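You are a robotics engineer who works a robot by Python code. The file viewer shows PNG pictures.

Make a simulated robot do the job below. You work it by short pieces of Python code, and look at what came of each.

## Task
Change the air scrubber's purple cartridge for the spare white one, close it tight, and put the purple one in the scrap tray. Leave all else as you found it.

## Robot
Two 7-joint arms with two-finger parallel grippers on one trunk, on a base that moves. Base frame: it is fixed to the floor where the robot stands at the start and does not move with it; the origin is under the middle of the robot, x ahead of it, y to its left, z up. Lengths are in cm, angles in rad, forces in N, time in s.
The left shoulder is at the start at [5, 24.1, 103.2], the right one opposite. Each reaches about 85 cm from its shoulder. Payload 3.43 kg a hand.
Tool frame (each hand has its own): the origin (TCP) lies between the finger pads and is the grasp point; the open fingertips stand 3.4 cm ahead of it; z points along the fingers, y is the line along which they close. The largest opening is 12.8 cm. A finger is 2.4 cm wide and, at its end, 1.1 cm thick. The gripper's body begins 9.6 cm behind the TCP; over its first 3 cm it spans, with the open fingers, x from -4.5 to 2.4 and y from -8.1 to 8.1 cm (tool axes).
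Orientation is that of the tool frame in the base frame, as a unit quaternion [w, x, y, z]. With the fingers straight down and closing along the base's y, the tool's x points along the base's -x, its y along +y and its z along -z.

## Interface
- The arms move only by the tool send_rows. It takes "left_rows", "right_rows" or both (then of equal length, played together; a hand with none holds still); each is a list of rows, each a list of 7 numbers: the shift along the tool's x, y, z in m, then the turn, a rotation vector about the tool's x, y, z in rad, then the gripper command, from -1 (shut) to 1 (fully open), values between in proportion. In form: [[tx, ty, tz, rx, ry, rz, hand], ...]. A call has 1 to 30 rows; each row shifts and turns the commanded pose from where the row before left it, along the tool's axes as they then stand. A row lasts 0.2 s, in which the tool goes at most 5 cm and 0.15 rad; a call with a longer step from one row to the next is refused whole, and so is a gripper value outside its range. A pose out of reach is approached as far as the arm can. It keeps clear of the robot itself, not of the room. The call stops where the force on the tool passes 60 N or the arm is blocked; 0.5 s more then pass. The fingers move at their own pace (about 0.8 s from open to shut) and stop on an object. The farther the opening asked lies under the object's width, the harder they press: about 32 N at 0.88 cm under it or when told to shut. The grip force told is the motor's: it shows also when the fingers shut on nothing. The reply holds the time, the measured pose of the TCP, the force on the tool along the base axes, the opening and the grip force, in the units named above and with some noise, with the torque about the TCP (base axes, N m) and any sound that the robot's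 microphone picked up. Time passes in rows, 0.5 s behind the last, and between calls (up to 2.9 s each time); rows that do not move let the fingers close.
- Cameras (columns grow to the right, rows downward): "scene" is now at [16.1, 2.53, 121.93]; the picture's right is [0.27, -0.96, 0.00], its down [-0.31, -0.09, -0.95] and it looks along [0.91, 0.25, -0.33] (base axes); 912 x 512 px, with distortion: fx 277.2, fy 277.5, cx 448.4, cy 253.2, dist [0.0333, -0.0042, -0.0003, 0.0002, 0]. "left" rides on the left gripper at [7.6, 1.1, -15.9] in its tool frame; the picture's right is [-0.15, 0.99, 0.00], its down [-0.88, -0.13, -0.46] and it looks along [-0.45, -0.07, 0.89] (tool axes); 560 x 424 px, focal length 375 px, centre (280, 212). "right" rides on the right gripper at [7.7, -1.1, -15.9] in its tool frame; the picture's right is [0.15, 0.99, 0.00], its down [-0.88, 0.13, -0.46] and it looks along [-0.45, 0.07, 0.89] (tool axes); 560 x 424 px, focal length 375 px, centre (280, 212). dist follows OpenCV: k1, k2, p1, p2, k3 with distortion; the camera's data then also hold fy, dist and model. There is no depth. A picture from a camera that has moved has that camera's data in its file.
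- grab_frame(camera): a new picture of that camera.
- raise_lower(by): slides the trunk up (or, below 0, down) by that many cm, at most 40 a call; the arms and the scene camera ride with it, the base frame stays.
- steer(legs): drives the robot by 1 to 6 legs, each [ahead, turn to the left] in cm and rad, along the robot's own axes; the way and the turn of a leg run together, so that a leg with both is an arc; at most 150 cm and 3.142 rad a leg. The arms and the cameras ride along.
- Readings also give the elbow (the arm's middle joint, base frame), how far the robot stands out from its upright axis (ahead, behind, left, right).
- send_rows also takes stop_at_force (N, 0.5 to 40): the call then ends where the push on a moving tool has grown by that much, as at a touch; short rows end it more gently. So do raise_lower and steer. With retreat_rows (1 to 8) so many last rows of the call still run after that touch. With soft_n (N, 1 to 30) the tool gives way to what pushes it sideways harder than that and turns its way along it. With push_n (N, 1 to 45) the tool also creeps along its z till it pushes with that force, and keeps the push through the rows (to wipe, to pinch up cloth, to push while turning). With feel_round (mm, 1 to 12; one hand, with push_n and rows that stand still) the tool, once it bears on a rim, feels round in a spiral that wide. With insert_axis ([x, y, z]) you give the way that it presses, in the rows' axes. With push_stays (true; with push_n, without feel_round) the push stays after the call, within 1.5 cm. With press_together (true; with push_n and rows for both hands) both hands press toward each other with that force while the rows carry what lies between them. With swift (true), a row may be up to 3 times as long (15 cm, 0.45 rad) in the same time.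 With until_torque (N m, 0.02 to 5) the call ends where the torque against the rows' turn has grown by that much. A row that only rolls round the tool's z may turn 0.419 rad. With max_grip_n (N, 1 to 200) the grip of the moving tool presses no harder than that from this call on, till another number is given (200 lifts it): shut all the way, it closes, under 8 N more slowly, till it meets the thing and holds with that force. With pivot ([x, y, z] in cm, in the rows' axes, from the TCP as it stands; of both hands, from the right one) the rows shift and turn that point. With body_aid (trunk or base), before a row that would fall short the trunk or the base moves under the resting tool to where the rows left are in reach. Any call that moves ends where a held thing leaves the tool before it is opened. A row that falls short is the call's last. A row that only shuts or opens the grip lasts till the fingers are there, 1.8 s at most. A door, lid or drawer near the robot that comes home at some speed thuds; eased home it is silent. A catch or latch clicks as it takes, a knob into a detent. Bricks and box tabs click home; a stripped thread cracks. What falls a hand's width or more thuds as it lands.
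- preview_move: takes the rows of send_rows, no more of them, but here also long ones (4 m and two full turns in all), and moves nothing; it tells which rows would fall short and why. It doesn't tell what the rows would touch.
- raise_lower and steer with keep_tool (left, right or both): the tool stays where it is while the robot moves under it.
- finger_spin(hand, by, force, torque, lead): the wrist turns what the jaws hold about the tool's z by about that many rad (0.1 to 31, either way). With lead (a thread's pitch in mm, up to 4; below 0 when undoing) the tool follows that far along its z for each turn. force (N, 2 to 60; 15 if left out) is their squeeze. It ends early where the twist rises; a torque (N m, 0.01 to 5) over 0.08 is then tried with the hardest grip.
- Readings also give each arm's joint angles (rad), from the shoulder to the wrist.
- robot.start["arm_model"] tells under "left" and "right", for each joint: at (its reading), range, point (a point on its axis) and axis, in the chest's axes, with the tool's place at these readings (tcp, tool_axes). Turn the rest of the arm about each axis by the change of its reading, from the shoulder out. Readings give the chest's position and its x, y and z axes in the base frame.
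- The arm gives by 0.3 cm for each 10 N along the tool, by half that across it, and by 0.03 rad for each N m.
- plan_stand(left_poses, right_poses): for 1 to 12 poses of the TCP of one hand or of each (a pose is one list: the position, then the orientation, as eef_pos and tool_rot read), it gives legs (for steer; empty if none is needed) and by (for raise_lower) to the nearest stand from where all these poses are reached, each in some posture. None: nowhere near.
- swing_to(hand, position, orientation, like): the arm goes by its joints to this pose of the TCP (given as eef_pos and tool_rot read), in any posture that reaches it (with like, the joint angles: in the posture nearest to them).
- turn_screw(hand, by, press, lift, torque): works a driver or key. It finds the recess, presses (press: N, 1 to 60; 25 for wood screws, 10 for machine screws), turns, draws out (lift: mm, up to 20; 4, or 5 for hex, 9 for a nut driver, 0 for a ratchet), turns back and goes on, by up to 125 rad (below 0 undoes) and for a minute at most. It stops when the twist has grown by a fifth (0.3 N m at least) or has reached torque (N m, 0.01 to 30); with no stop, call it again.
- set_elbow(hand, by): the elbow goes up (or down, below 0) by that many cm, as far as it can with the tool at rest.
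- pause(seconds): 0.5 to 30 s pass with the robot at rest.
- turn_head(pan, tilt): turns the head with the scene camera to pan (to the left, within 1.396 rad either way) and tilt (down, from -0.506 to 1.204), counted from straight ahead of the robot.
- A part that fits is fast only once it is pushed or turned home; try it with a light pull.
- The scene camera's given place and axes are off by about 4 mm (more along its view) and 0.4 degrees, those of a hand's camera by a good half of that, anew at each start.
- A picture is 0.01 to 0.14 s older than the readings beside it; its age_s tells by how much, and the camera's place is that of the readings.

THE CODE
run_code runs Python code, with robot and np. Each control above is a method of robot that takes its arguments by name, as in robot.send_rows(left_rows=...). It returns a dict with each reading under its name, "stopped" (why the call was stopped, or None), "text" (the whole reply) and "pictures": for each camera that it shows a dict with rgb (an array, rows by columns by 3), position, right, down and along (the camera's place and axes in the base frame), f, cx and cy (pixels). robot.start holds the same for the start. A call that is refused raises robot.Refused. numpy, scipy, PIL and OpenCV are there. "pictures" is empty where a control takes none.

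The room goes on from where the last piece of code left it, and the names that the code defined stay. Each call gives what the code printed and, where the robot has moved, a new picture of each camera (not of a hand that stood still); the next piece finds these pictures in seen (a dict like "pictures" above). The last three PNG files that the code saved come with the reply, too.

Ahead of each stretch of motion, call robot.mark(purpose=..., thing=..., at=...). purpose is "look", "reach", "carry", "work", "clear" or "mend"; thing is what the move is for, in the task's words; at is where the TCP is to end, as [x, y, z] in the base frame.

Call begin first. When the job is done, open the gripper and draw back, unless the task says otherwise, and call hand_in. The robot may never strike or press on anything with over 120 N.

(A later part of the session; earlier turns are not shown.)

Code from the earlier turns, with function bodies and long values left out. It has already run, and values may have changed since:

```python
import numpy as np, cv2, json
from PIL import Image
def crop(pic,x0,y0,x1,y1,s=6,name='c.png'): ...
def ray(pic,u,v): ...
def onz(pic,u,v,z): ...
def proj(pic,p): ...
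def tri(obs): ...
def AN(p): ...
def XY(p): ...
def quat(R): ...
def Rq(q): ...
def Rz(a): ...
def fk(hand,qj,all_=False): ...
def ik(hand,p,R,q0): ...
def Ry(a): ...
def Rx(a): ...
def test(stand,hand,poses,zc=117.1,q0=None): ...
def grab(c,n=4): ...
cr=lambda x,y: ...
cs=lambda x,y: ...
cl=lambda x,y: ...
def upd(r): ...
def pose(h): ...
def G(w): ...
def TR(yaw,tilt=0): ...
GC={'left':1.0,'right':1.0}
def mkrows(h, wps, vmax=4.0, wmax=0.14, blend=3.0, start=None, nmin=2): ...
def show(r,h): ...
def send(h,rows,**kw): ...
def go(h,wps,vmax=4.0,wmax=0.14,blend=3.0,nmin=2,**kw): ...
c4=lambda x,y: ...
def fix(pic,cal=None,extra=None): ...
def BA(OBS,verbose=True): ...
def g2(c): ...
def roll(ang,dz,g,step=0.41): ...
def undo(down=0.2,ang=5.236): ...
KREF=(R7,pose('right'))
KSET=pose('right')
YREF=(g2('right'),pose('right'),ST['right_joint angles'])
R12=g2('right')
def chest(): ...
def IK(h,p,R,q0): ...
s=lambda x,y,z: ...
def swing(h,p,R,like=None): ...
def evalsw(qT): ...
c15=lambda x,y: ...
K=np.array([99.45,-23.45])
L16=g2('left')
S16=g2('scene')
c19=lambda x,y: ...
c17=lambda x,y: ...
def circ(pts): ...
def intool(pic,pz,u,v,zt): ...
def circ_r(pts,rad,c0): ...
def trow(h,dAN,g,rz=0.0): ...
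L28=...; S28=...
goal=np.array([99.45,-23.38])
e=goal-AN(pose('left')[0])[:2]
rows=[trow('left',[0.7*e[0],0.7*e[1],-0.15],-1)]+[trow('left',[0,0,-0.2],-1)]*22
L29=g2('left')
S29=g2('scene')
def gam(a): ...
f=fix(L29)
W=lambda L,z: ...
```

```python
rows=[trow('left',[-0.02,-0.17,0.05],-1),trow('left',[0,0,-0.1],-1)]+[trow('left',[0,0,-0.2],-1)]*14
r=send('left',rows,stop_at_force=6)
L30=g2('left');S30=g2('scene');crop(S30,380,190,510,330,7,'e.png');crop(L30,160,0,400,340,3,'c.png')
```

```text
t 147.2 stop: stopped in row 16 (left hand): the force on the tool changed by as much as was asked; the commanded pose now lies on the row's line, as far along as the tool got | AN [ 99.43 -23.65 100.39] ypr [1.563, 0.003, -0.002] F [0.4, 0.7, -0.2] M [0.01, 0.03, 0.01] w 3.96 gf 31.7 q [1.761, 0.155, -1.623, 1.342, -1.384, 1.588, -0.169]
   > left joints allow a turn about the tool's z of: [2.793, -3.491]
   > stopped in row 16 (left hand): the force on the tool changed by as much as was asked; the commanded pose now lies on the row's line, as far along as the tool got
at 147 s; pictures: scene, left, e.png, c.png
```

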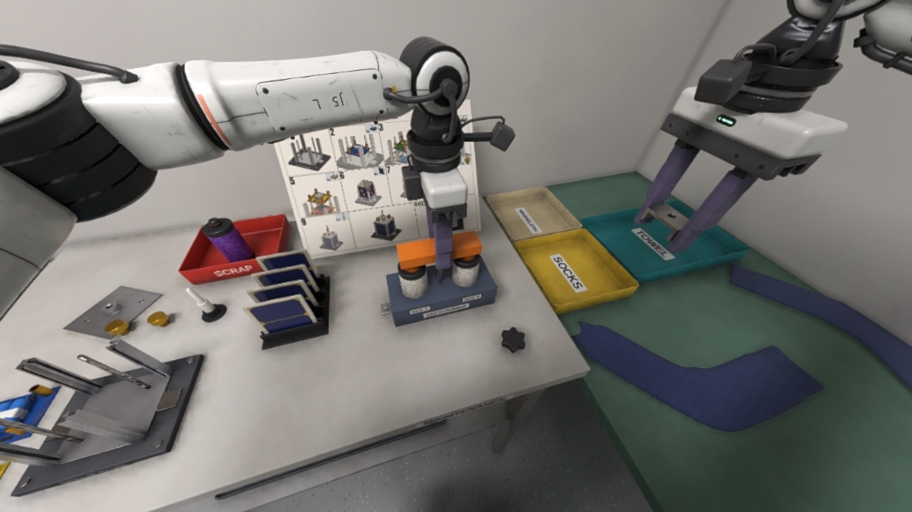

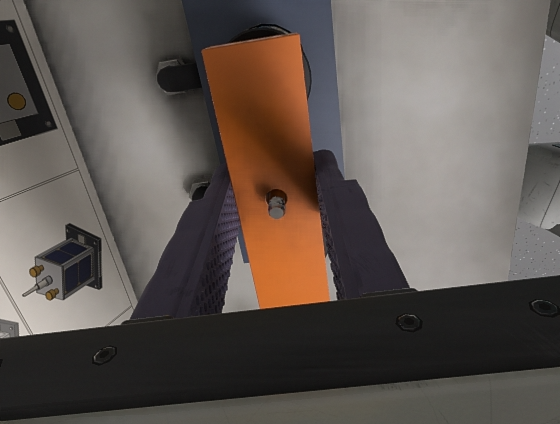

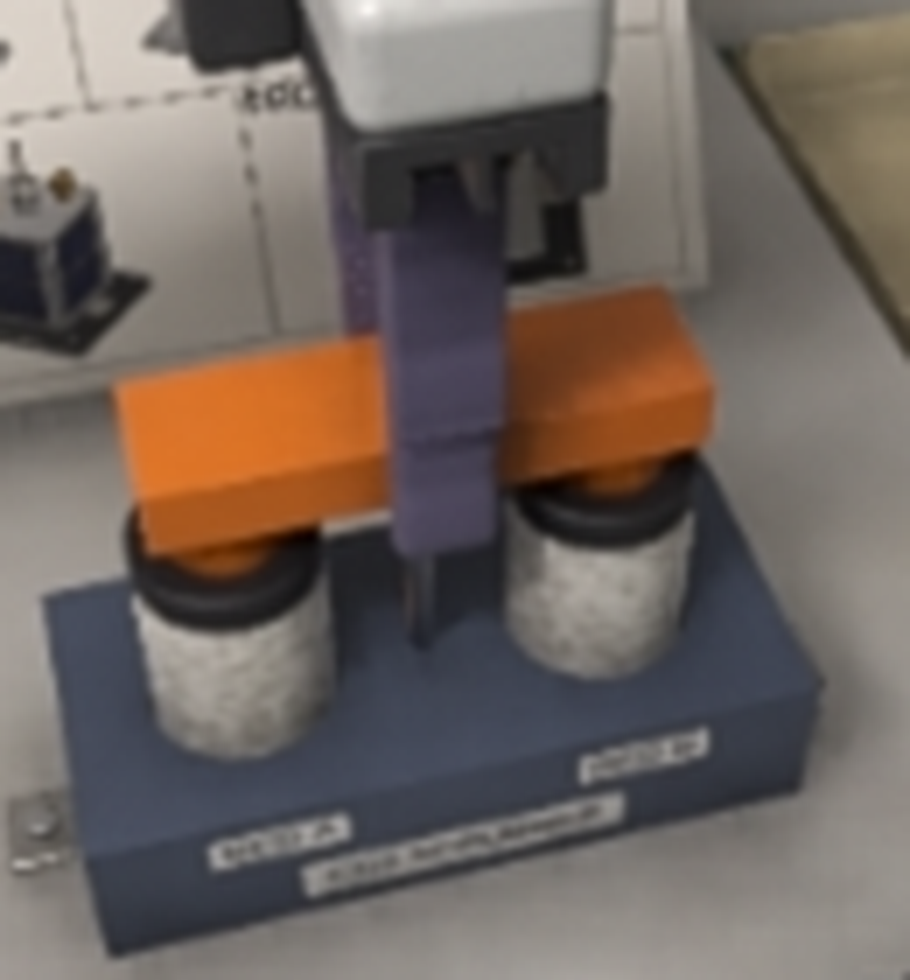

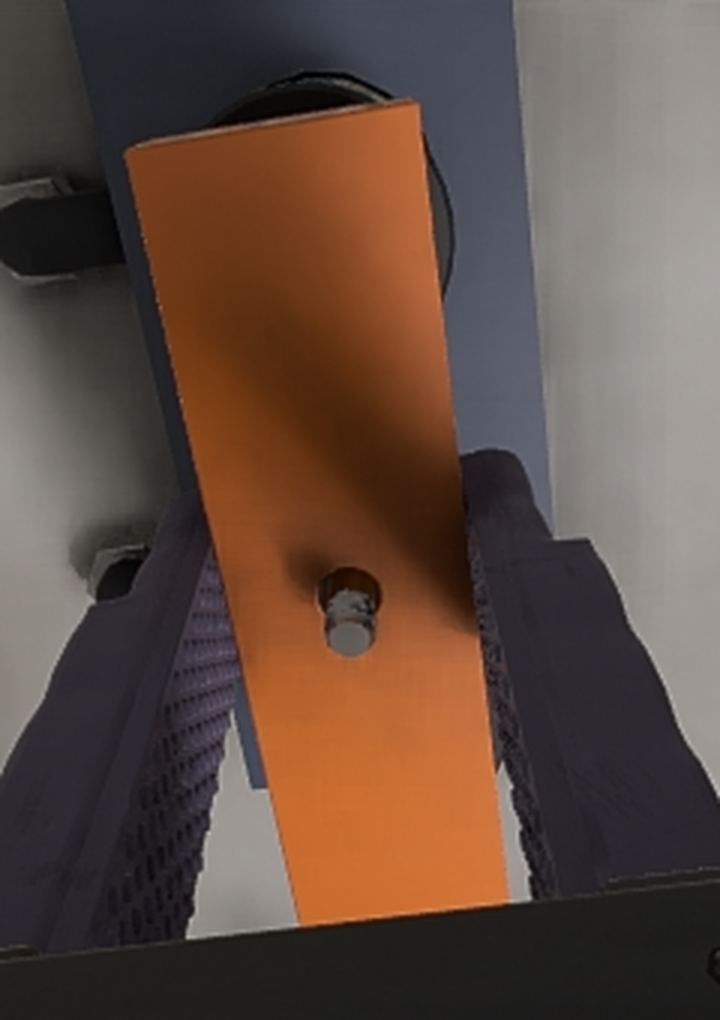

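```python
robot.mark(purpose="clear",thing="scrubber's orange manifold",at=list(XY([88,14,112])))
r=send('left',[[0,0,0,0,0,0,G(6.0)]])
lrows=mkrows('left',[(XY([99.43,-23.6,109]),None,G(6.5)),(XY([88,14,112]),None,1.0)],blend=2.0)
rrows=mkrows('right',[(XY([99.40,-23.43,108]),YREF[1][1],None),(XY([99.40,-23.43,103.0]),None,None)],blend=2.0)
rrows=[[0,0,0,0,0,0,-1]]*6+rrows
lrows=lrows+[[0,0,0,0,0,0,1.0]]*(len(rrows)-len(lrows))
pv=robot.preview_move(left_rows=lrows,right_rows=rrows)['text'];print(pv,len(lrows))
if pv.startswith('every'):
    robot.mark(purpose="carry",thing="scrubber's steel saddle back onto the manifold",at=list(YREF[1][0]))
    r=upd(robot.send_rows(left_rows=lrows,right_rows=rrows));GC['left']=1.0;show(r,'right');show(r,'left')
    R31=g2('right');S31=g2('scene');crop(R31,180,0,400,320,4,'c.png');crop(R12,180,0,400,320,4,'d.png');crop(S31,380,190,510,330,7,'e.png')
```

```text
t 148.0 stop: None | AN [ 99.44 -23.65 100.38] ypr [1.575, 0.005, -0.003] F [0.2, 0.2, 0.5] M [-0.02, 0.03, -0.02] w 5.95 gf 0.0 q [1.761, 0.155, -1.623, 1.342, -1.384, 1.588, -0.161]
   > left_mean force: [-0.26, 0.02, 0.17]
   > right_mean force: [-0.27, -0.19, -0.94]
   > left joints allow a turn about the tool's z of: [2.793, -3.491]
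every row is in reach 17
t 151.8 stop: None | AN [ 99.34 -23.37 102.97] ypr [-1.578, 0.004, -0.005] F [0.2, -0.8, -1.7] M [0.03, 0.01, 0.02] w 5.18 gf 31.9 q [1.772, 0.152, -1.557, 1.323, -1.384, 1.66, -0.606]
   > left joints allow a turn about the tool's z of: [2.443, -3.491]
   > right joints allow a turn about the tool's z of: [3.665, -2.269]
t 151.8 stop: None | AN [ 88.01  14.08 112.1 ] ypr [1.568, 0.006, -0.006] F [-0.6, -0.8, 0.2] M [0.05, 0.01, 0.0] w 12.58 gf 0.1 q [2.159, 1.381, -1.504, 2.176, -1.079, 2.011, -0.438]
   > left joints allow a turn about the tool's z of: [2.443, -3.491]
   > right joints allow a turn about the tool's z of: [3.665, -2.269]
at 152 s; pictures: scene, right, left, c.png, d.png, e.png
```

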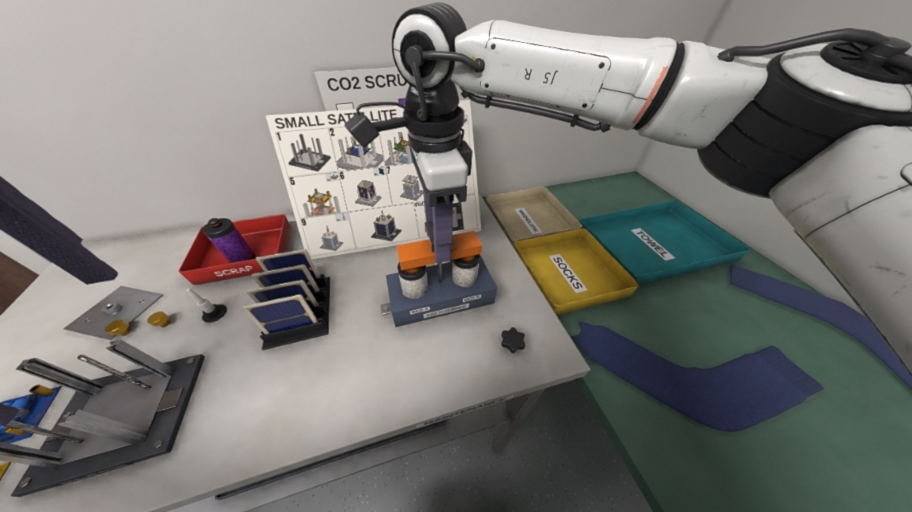

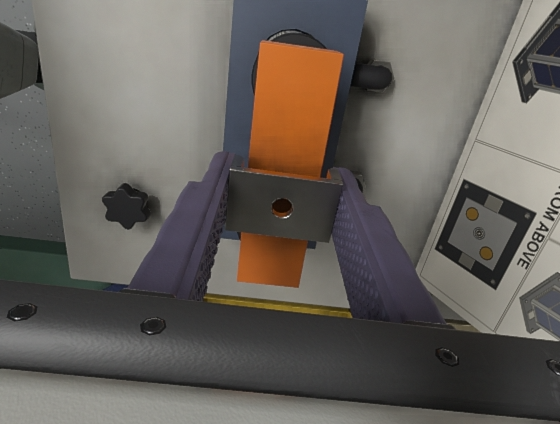

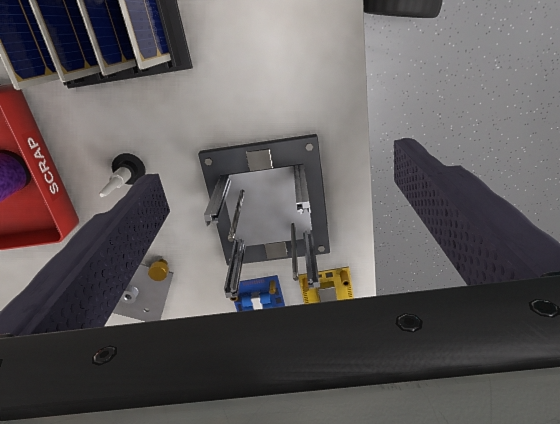

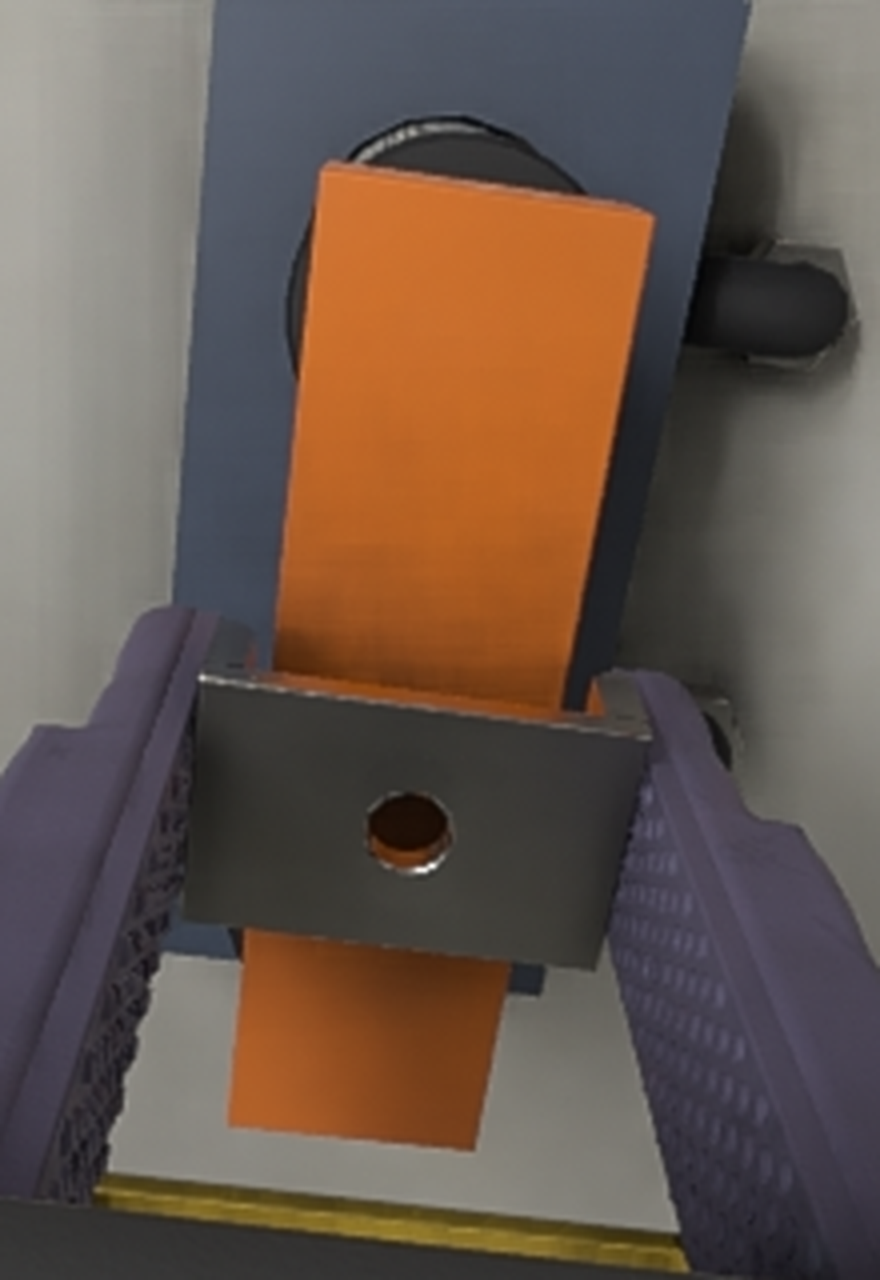

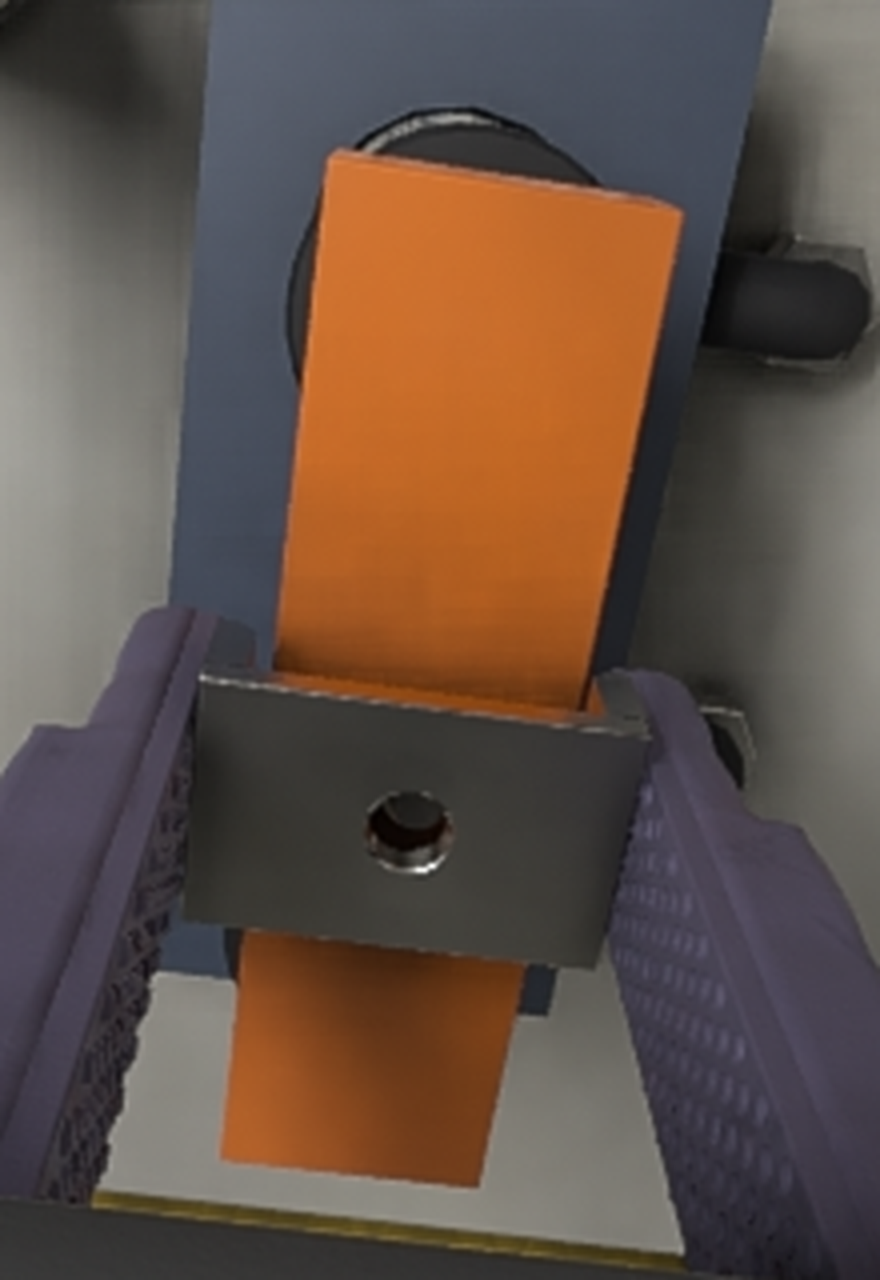

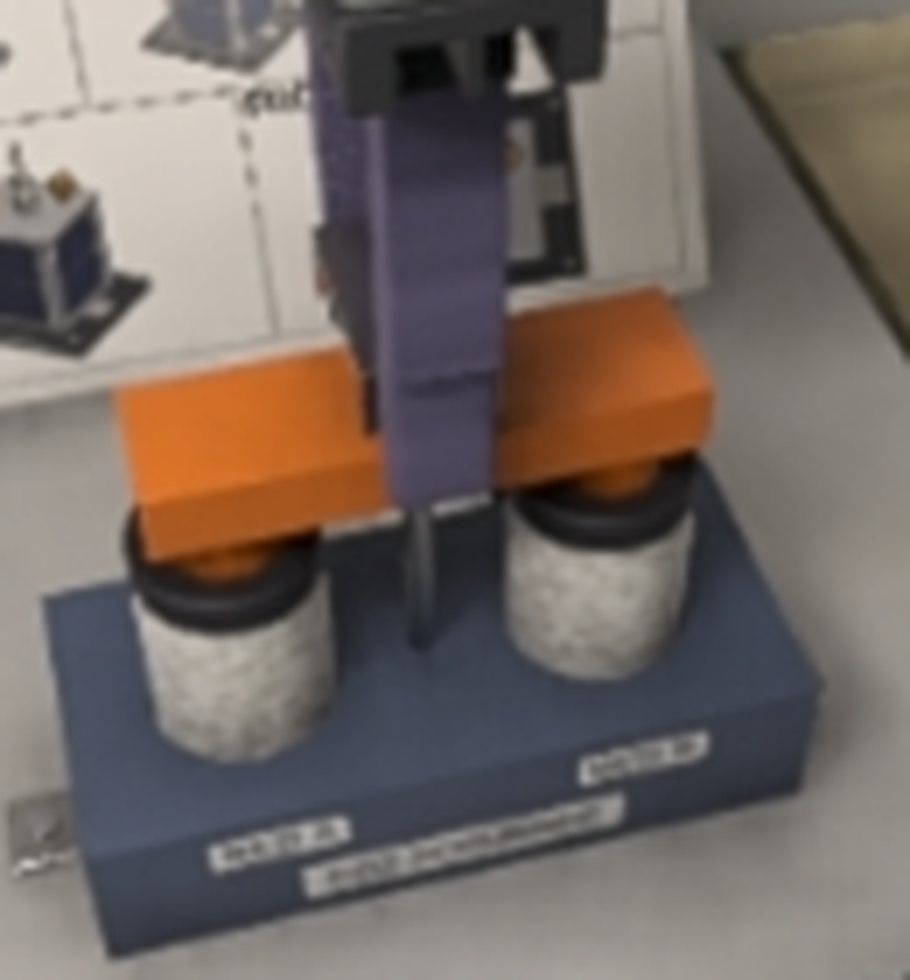

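```python
for nm,pic,zt,cs_,hole in(('now',R31,102.97,[(321,168),(656,217),(228,1126),(476,1152)],(409,832)),('lifted',R12,102.02,[(328,156),(685,213),(220,1160),(480,1188)],(409,832)),
    ('seated',YREF[0],100.13,[((160+292/3-180)*4,119/3*4),((160+586/3-180)*4,164/3*4)],(409,832))):
    f=fix(pic);W=lambda L,z:np.array([AN(onz(f,180+u/4,v/4,z)) for u,v in L])
    C=W(cs_,99.8);print(nm,'near end',C[:2].mean(0),'width',C[1,0]-C[0,0],'centre',C.mean(0),'hole',W([hole],zt+0.1)[0])
print(AN(onz(fix(YREF[0]),160+366/3,642/3,101.3)))
```

```text
now near end [ 99.39 -16.6   99.8 ] width 4.000863737581682 centre [ 99.48 -23.6   99.8 ] hole [ 99.42 -23.46 103.07]
lifted near end [ 99.37 -16.52  99.8 ] width 4.008780358239818 centre [ 99.41 -23.52  99.8 ] hole [ 99.3  -23.46 102.12]
seated near end [ 99.34 -16.62  99.8 ] width 3.998257707236789 centre [ 99.34 -16.62  99.8 ] hole [ 99.41 -23.7  100.23]
[ 99.37 -23.48 101.3 ]
at 152 s; pictures: none, as the robot has not moved
```

```python
rows=[trow('right',[0.05,-0.17,-0.3],-1)]+[trow('right',[0,0,-0.2],-1)]*15
r=send('right',rows,stop_at_force=4)
R32=g2('right');S32=g2('scene');crop(R32,160,0,400,340,3,'c.png');crop(S32,380,190,510,330,7,'e.png')
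```

```text
t 155.6 stop: stopped in row 16 (right hand): the force on the tool changed by as much as was asked; the commanded pose now lies on the row's line, as far along as the tool got | AN [ 99.42 -23.52 100.06] ypr [-1.578, 0.002, -0.004] F [-0.1, -0.2, 0.2] M [-0.01, 0.01, 0.0] w 5.18 gf 32.2 q [1.726, 0.164, -1.585, 1.344, -1.419, 1.616, -0.602]
   > right joints allow a turn about the tool's z of: [3.665, -2.269]
   > stopped in row 16 (right hand): the force on the tool changed by as much as was asked; the commanded pose now lies on the row's line, as far along as the tool got
at 156 s; pictures: scene, right, c.png, e.png
```

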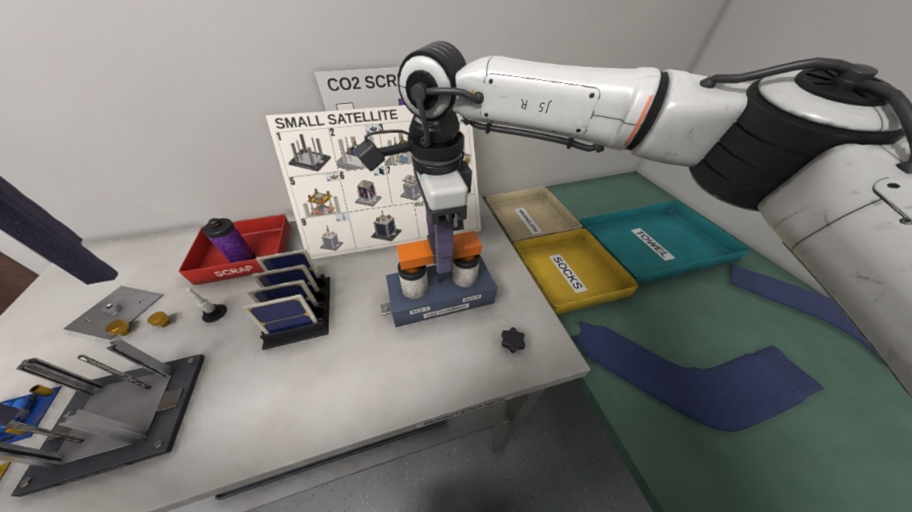

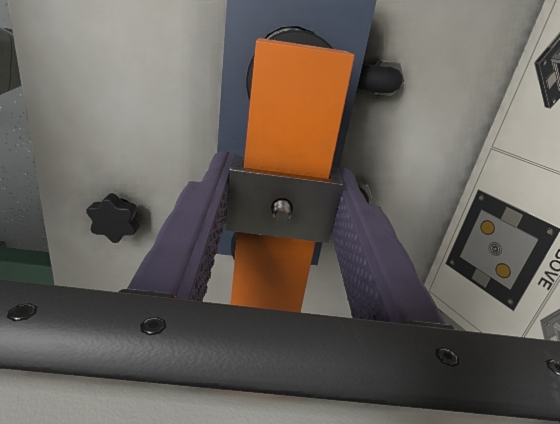

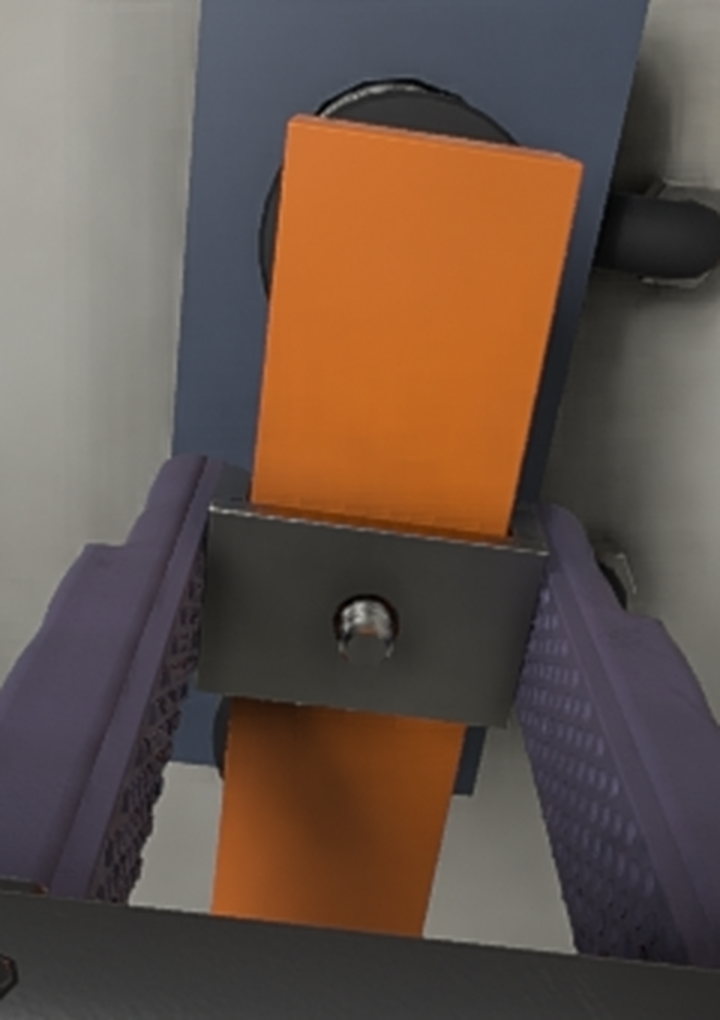

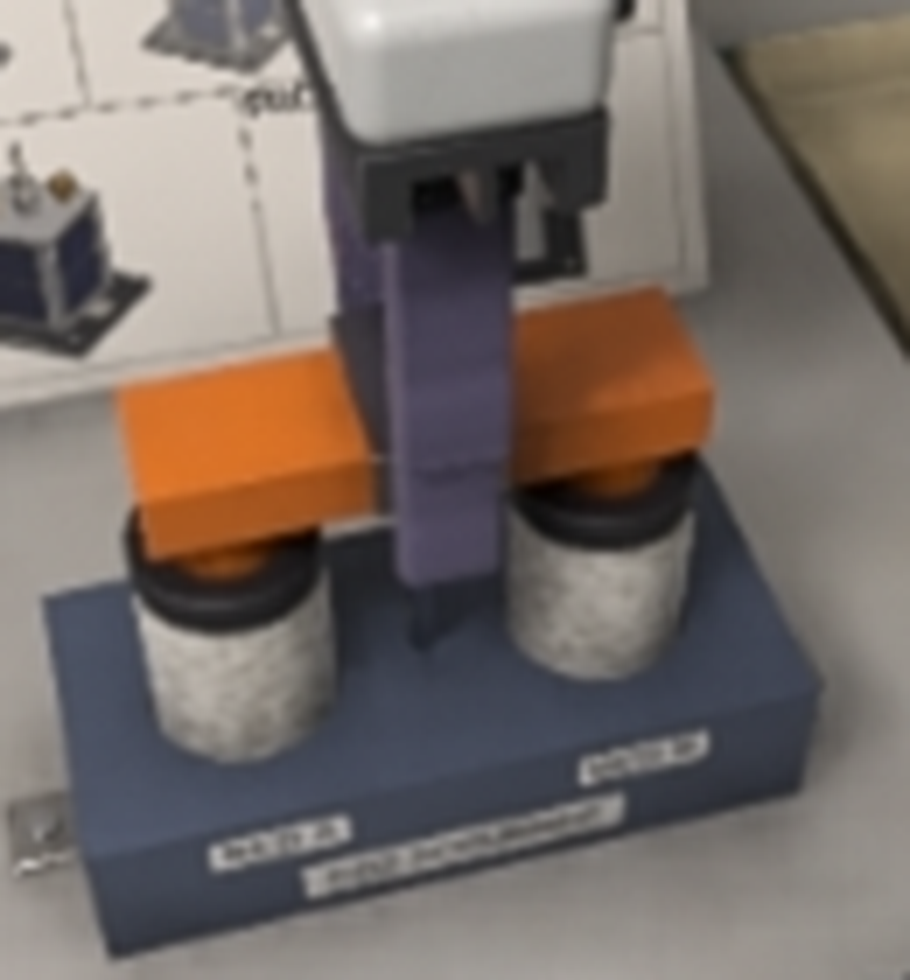

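```python
robot.mark(purpose="clear",thing="scrubber's steel saddle",at=list(XY([*K,107])))
r=send('right',[[0,0,0,0,0,0,G(6.8)]])
robot.mark(purpose="reach",thing="scrubber's clamp knob",at=list(XY([86.0,-33.06,88.95])))
rows=mkrows('right',[(XY([99.42,-23.52,108]),None,None),(XY([86.5,-32.8,106.5]),TR(-0.95),None),(XY([86.0,-33.06,95]),KSET[1],G(6.0)),(XY([86.0,-33.06,88.95]),None,G(5.5))],blend=2.0)
pv=robot.preview_move(right_rows=rows)['text'];print(pv)
if pv.startswith('every'):
    r=send('right',rows)
    R33=g2('right');S33=g2('scene');crop(R33,180,100,380,260,5,'c.png');crop(S33,380,190,510,330,7,'e.png')
```

```text
t 156.3 stop: None | AN [ 99.41 -23.52 100.06] ypr [-1.578, 0.002, -0.004] F [-0.4, 0.0, -0.4] M [0.0, 0.01, 0.03] w 6.77 gf 0.0 q [1.726, 0.162, -1.585, 1.344, -1.419, 1.616, -0.602]
   > left_mean force: [0.01, -0.16, -0.08]
   > right_mean force: [0.19, -0.19, 0.38]
   > right joints allow a turn about the tool's z of: [3.665, -2.269]
every row is in reach
t 159.5 stop: None | AN [ 86.09 -33.01  89.27] ypr [-0.411, 0.007, -0.008] F [-0.2, -0.6, 0.1] M [-0.01, 0.01, 0.02] w 5.46 gf 0.1 q [1.471, 0.653, -1.613, 2.049, -1.681, 1.525, -1.552]
   > right joints allow a turn about the tool's z of: [4.538, -1.396]
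at 159 s; pictures: scene, right, c.png, e.png
```

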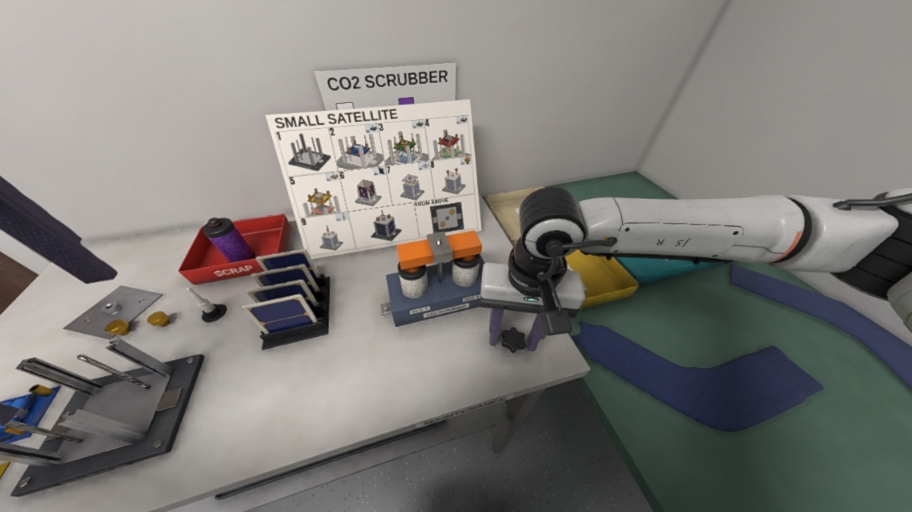

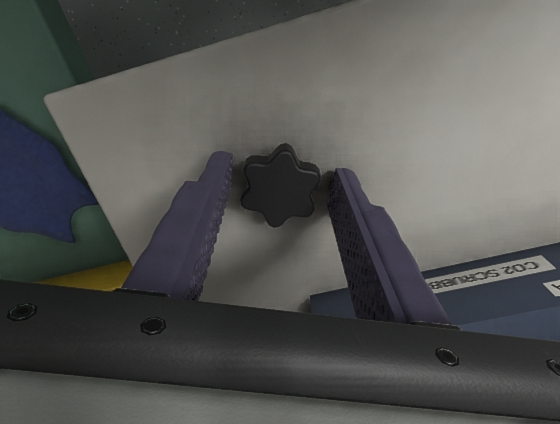

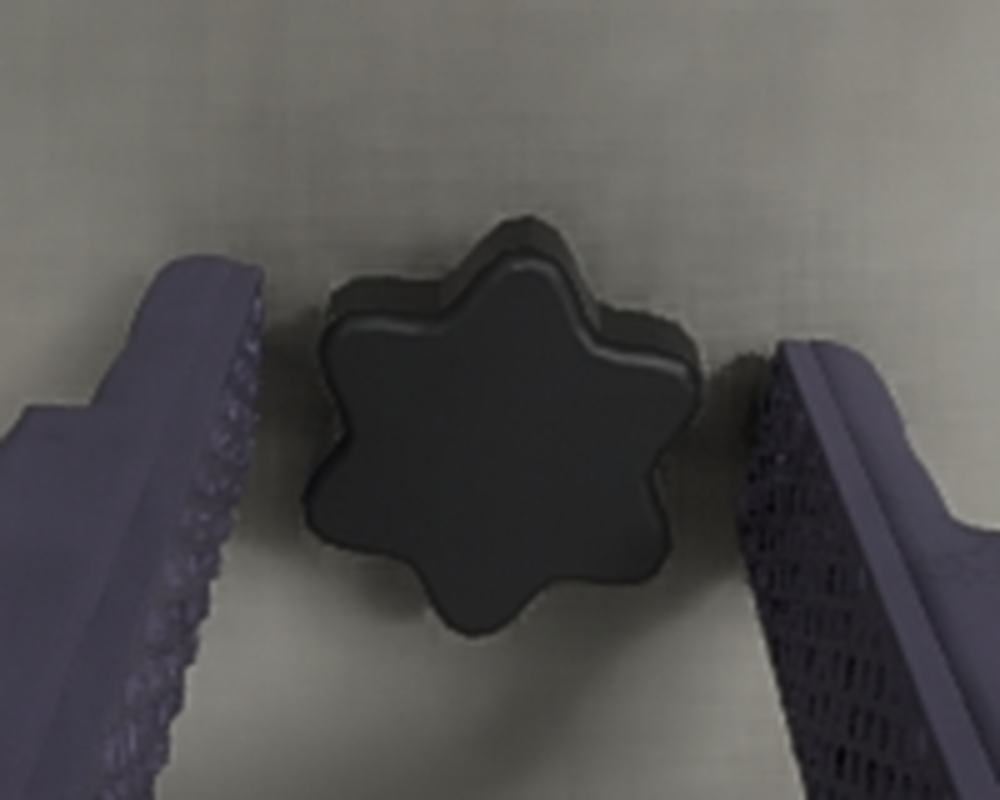

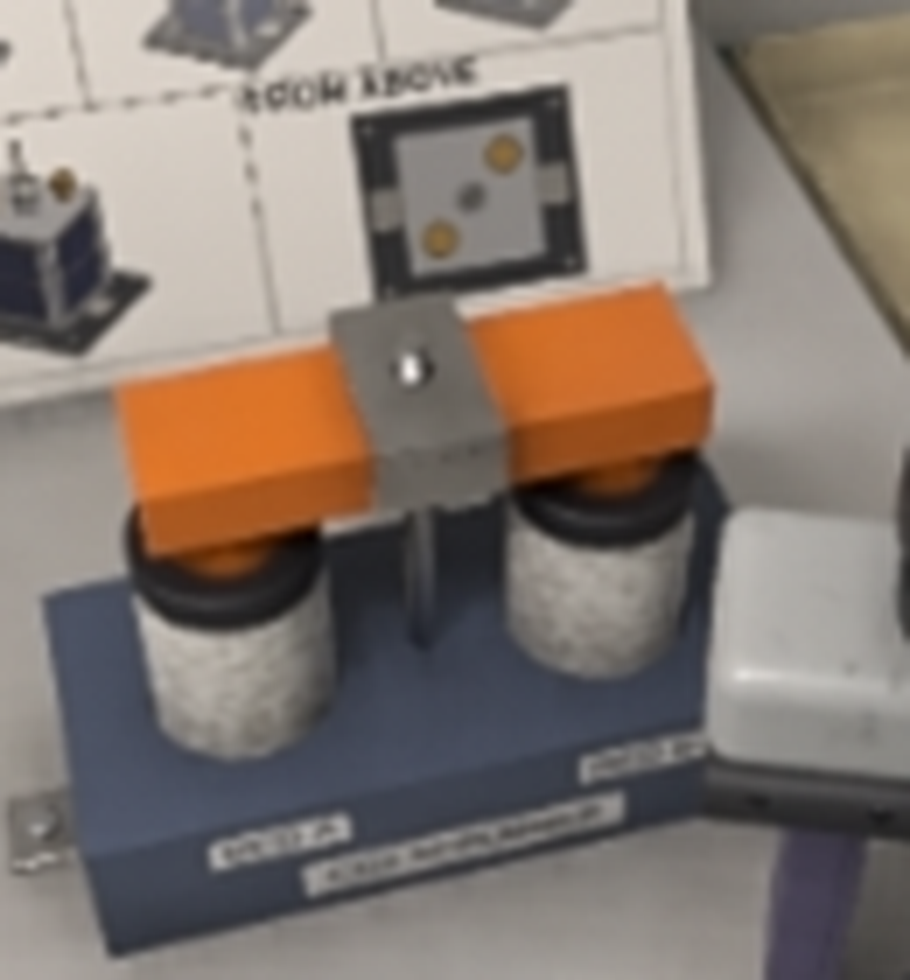

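```python
r=send('right',[[0,-0.0006,0.0022,0,0,0,G(4.8)],[0,0,0,0,0,0,-1]],max_grip_n=18)
R34=g2('right');KG=pose('right')
robot.mark(purpose="carry",thing="scrubber's clamp knob onto the stud",at=list(XY([*K,105.0])))
rows=mkrows('right',[(XY([86.0,-33.06,100]),TR(-0.3),None),(XY([88,-31.5,108.5]),TR(0.05),None),(XY([99.44,-23.5,109]),TR(0.55),None),(XY([99.44,-23.5,106.0]),TR(0.637),None)],blend=2.0)
pv=robot.preview_move(right_rows=rows)['text'];print(pv)
if pv.startswith('every') and abs(r['right_grip_width']-3.93)<0.15:
    r=send('right',rows)
    R35=g2('right');S35=g2('scene');crop(R35,140,0,420,280,4,'c.png');crop(KREF[0],140,0,420,280,4,'d.png');crop(S35,390,180,500,300,8,'e.png')
```

```text
t 161.0 stop: None | AN [ 85.98 -33.08  88.92] ypr [-0.411, 0.007, -0.008] F [0.0, 1.0, 0.5] M [0.01, 0.01, -0.02] w 3.93 gf 19.5 q [1.468, 0.658, -1.616, 2.049, -1.688, 1.52, -1.553]
   > right joints allow a turn about the tool's z of: [4.538, -1.396]
every row is in reach
t 163.6 stop: None | AN [ 99.46 -23.38 106.06] ypr [0.641, -0.003, 0.001] F [0.0, 0.0, -0.4] M [0.0, 0.02, 0.02] w 3.9 gf 18.9 q [1.773, 0.133, -1.457, 1.278, -1.419, 1.758, -2.834]
   > right joints allow a turn about the tool's z of: [5.934, -0.175]
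at 164 s; pictures: scene, right, c.png, d.png, e.png
```

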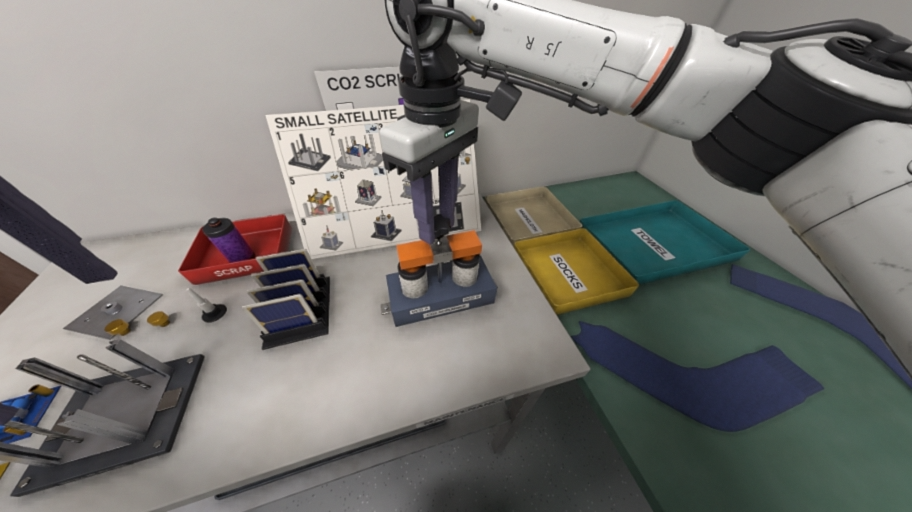

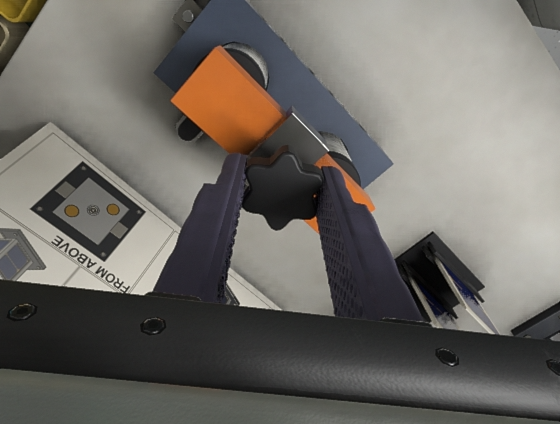

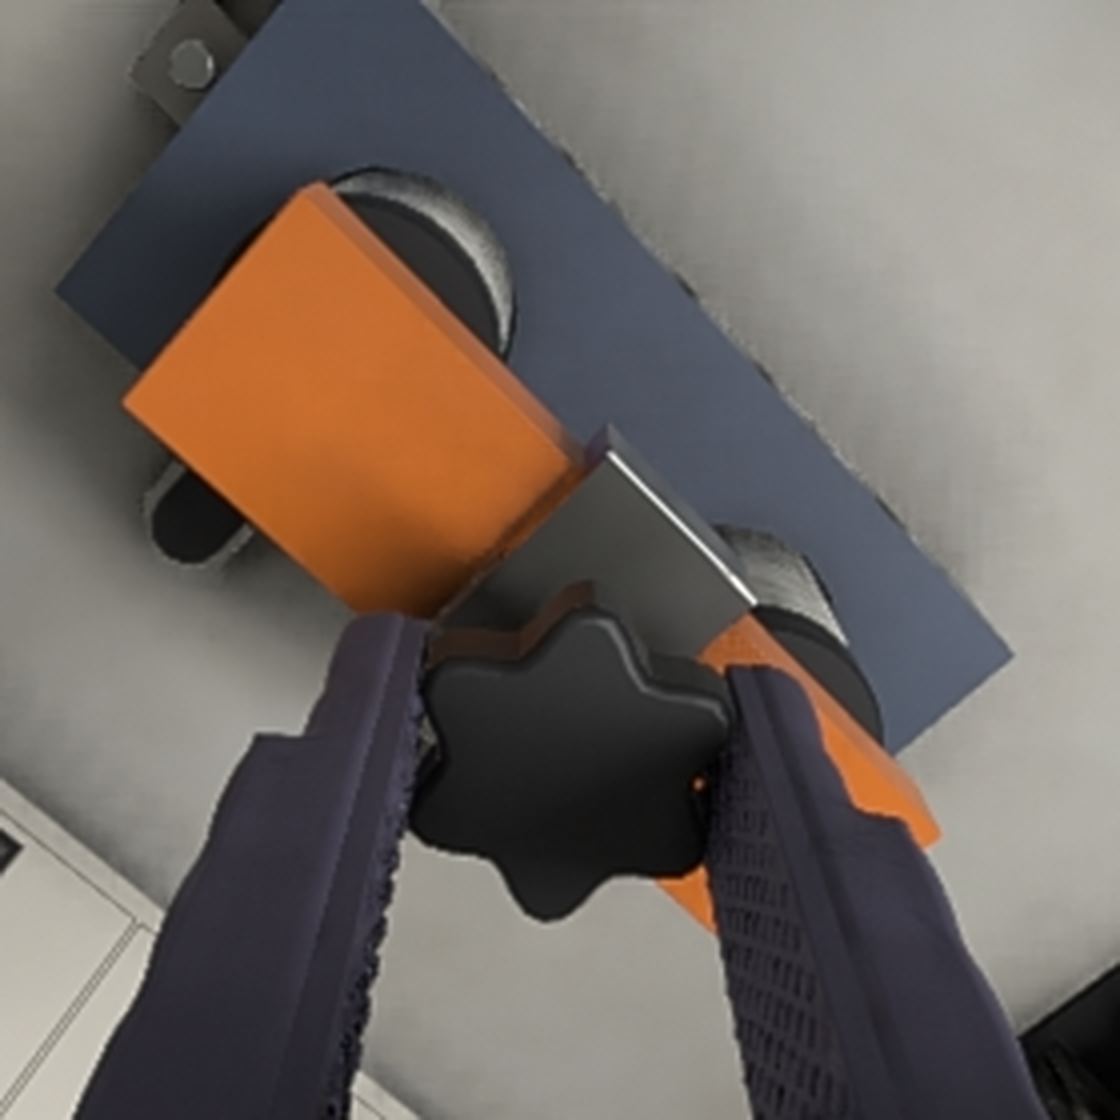

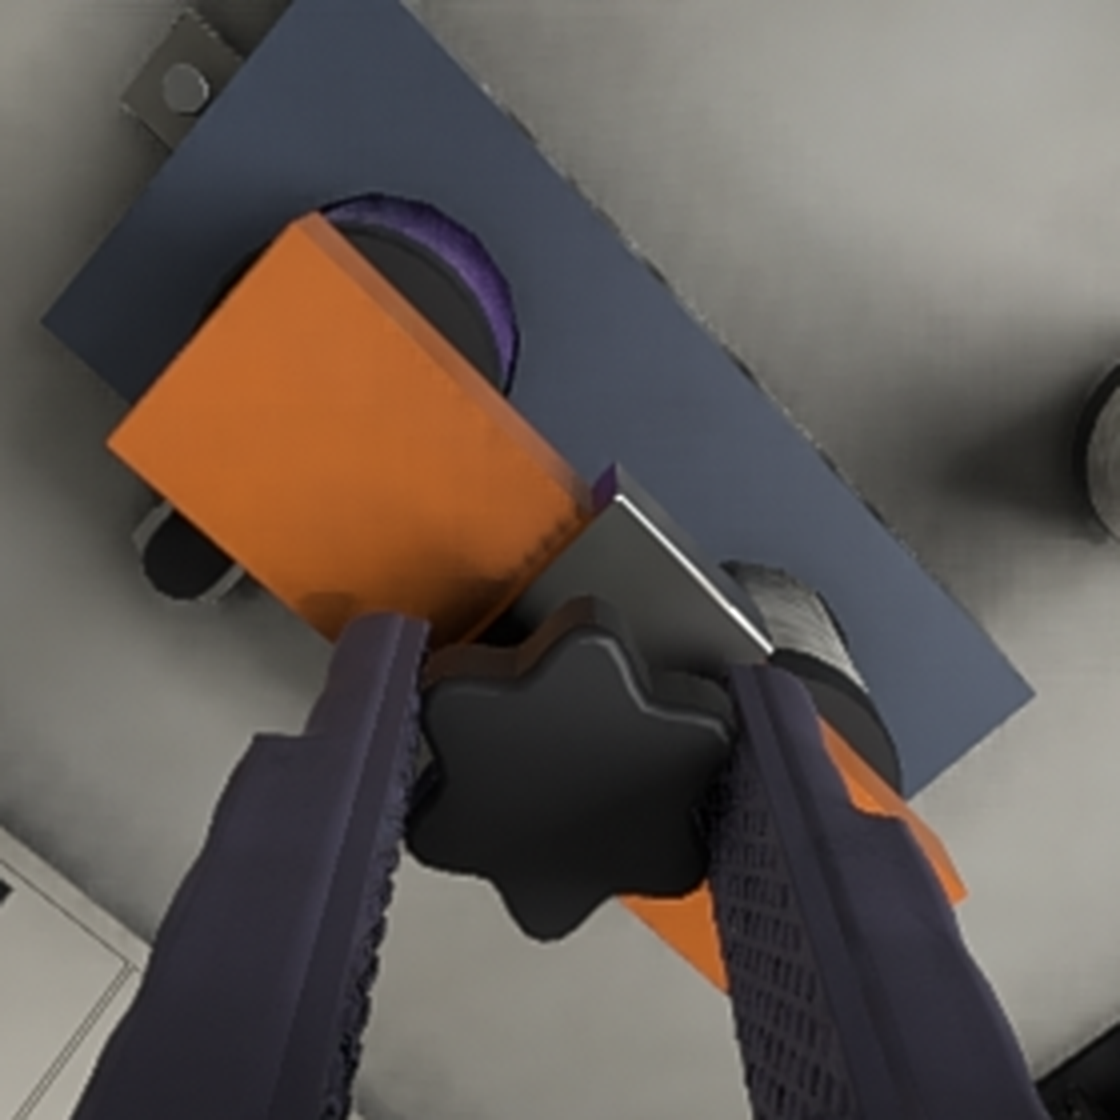

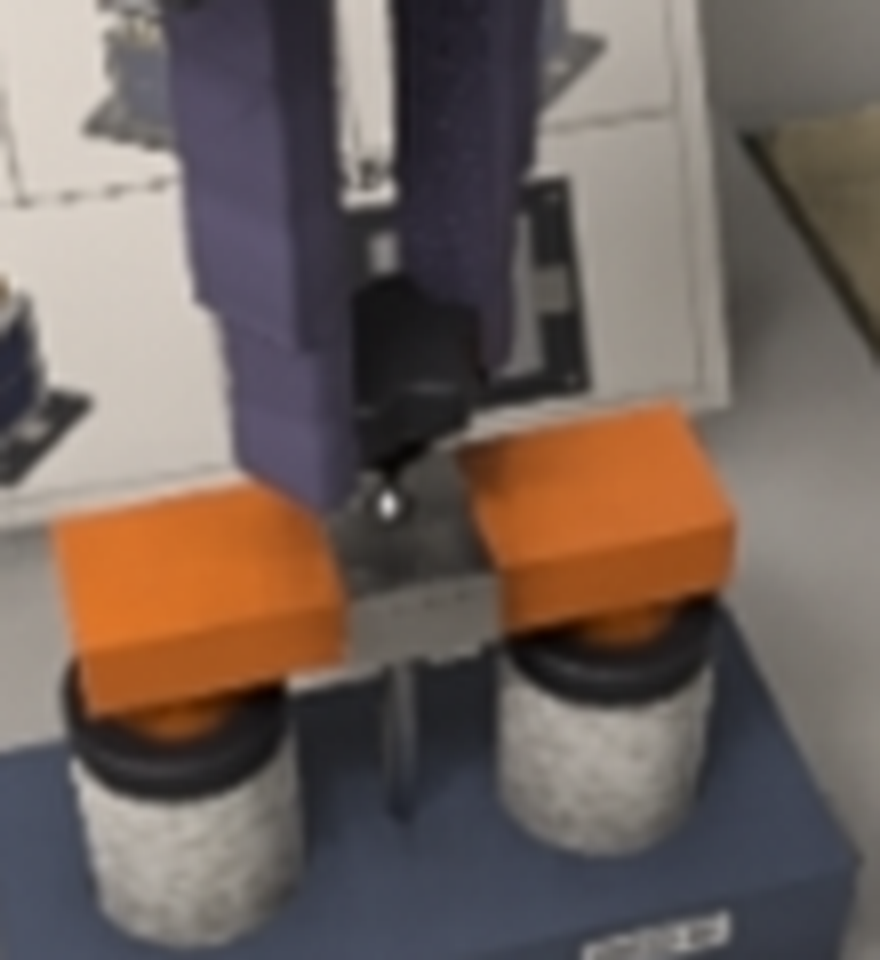

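```python
for nm,pic,zt,kz,ft,kc in(('now',R35,106.06,-1.4,[(122,402,99.8),(303,192,99.8),(609,455,100.4),(755,604,100.4),(55,289,90.1),(1016,655,90.1)],(568,761)),('off',KREF[0],104.62,-0.95,[(105,443,99.8),(296,221,99.8),(620,496,100.4),(772,653,100.4),(39,321,90.1),(1037,692,90.1)],(567,779))):
    f=fix(pic);C=np.array([AN(onz(f,140+u/4,v/4,z)) for u,v,z in ft]);k=AN(onz(f,140+kc[0]/4,kc[1]/4,zt+kz))
    print(nm,C[:,:2].ravel(),'knob',k,'knob-top feats',(k-C[:4].mean(0))[:2],'knob-base',(k-C[4:].mean(0))[:2])
```

```text
now [101.41 -30.42  97.41 -30.4   96.83 -25.    96.81 -21.85 103.84 -33.36
  94.79 -13.41] knob [ 99.31 -23.36 104.66] knob-top feats [1.19 3.56] knob-base [-0.    0.02]
off [101.43 -30.41  97.39 -30.4   96.8  -24.98  96.82 -21.82 103.95 -33.41
  94.8  -13.45] knob [ 99.26 -23.53 103.67] knob-top feats [1.15 3.37] knob-base [-0.11 -0.11]
at 164 s; pictures: none, as the robot has not moved
```

```python
rows=[trow('right',[0.0,-0.07,-0.3],-1)]+[trow('right',[0,0,-0.15],-1)]*11
r=send('right',rows,stop_at_force=3)
R36=g2('right');S36=g2('scene');crop(R36,140,0,420,280,4,'c.png');crop(S36,390,180,500,300,8,'e.png')
```

```text
t 165.8 stop: stopped in row 8 (right hand): the force on the tool changed by as much as was asked; the commanded pose now lies on the row's line, as far along as the tool got | AN [ 99.53 -23.48 104.89] ypr [0.64, -0.006, -0.002] F [1.5, 4.2, -0.9] M [0.07, -0.04, 0.0] w 3.9 gf 18.9 q [1.751, 0.152, -1.464, 1.309, -1.431, 1.737, -2.822]
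   > right joints allow a turn about the tool's z of: [5.934, -0.175]
   > stopped in row 8 (right hand): the force on the tool changed by as much as was asked; the commanded pose now lies on the row's line, as far along as the tool got
at 166 s; pictures: scene, right, c.png, e.png
```

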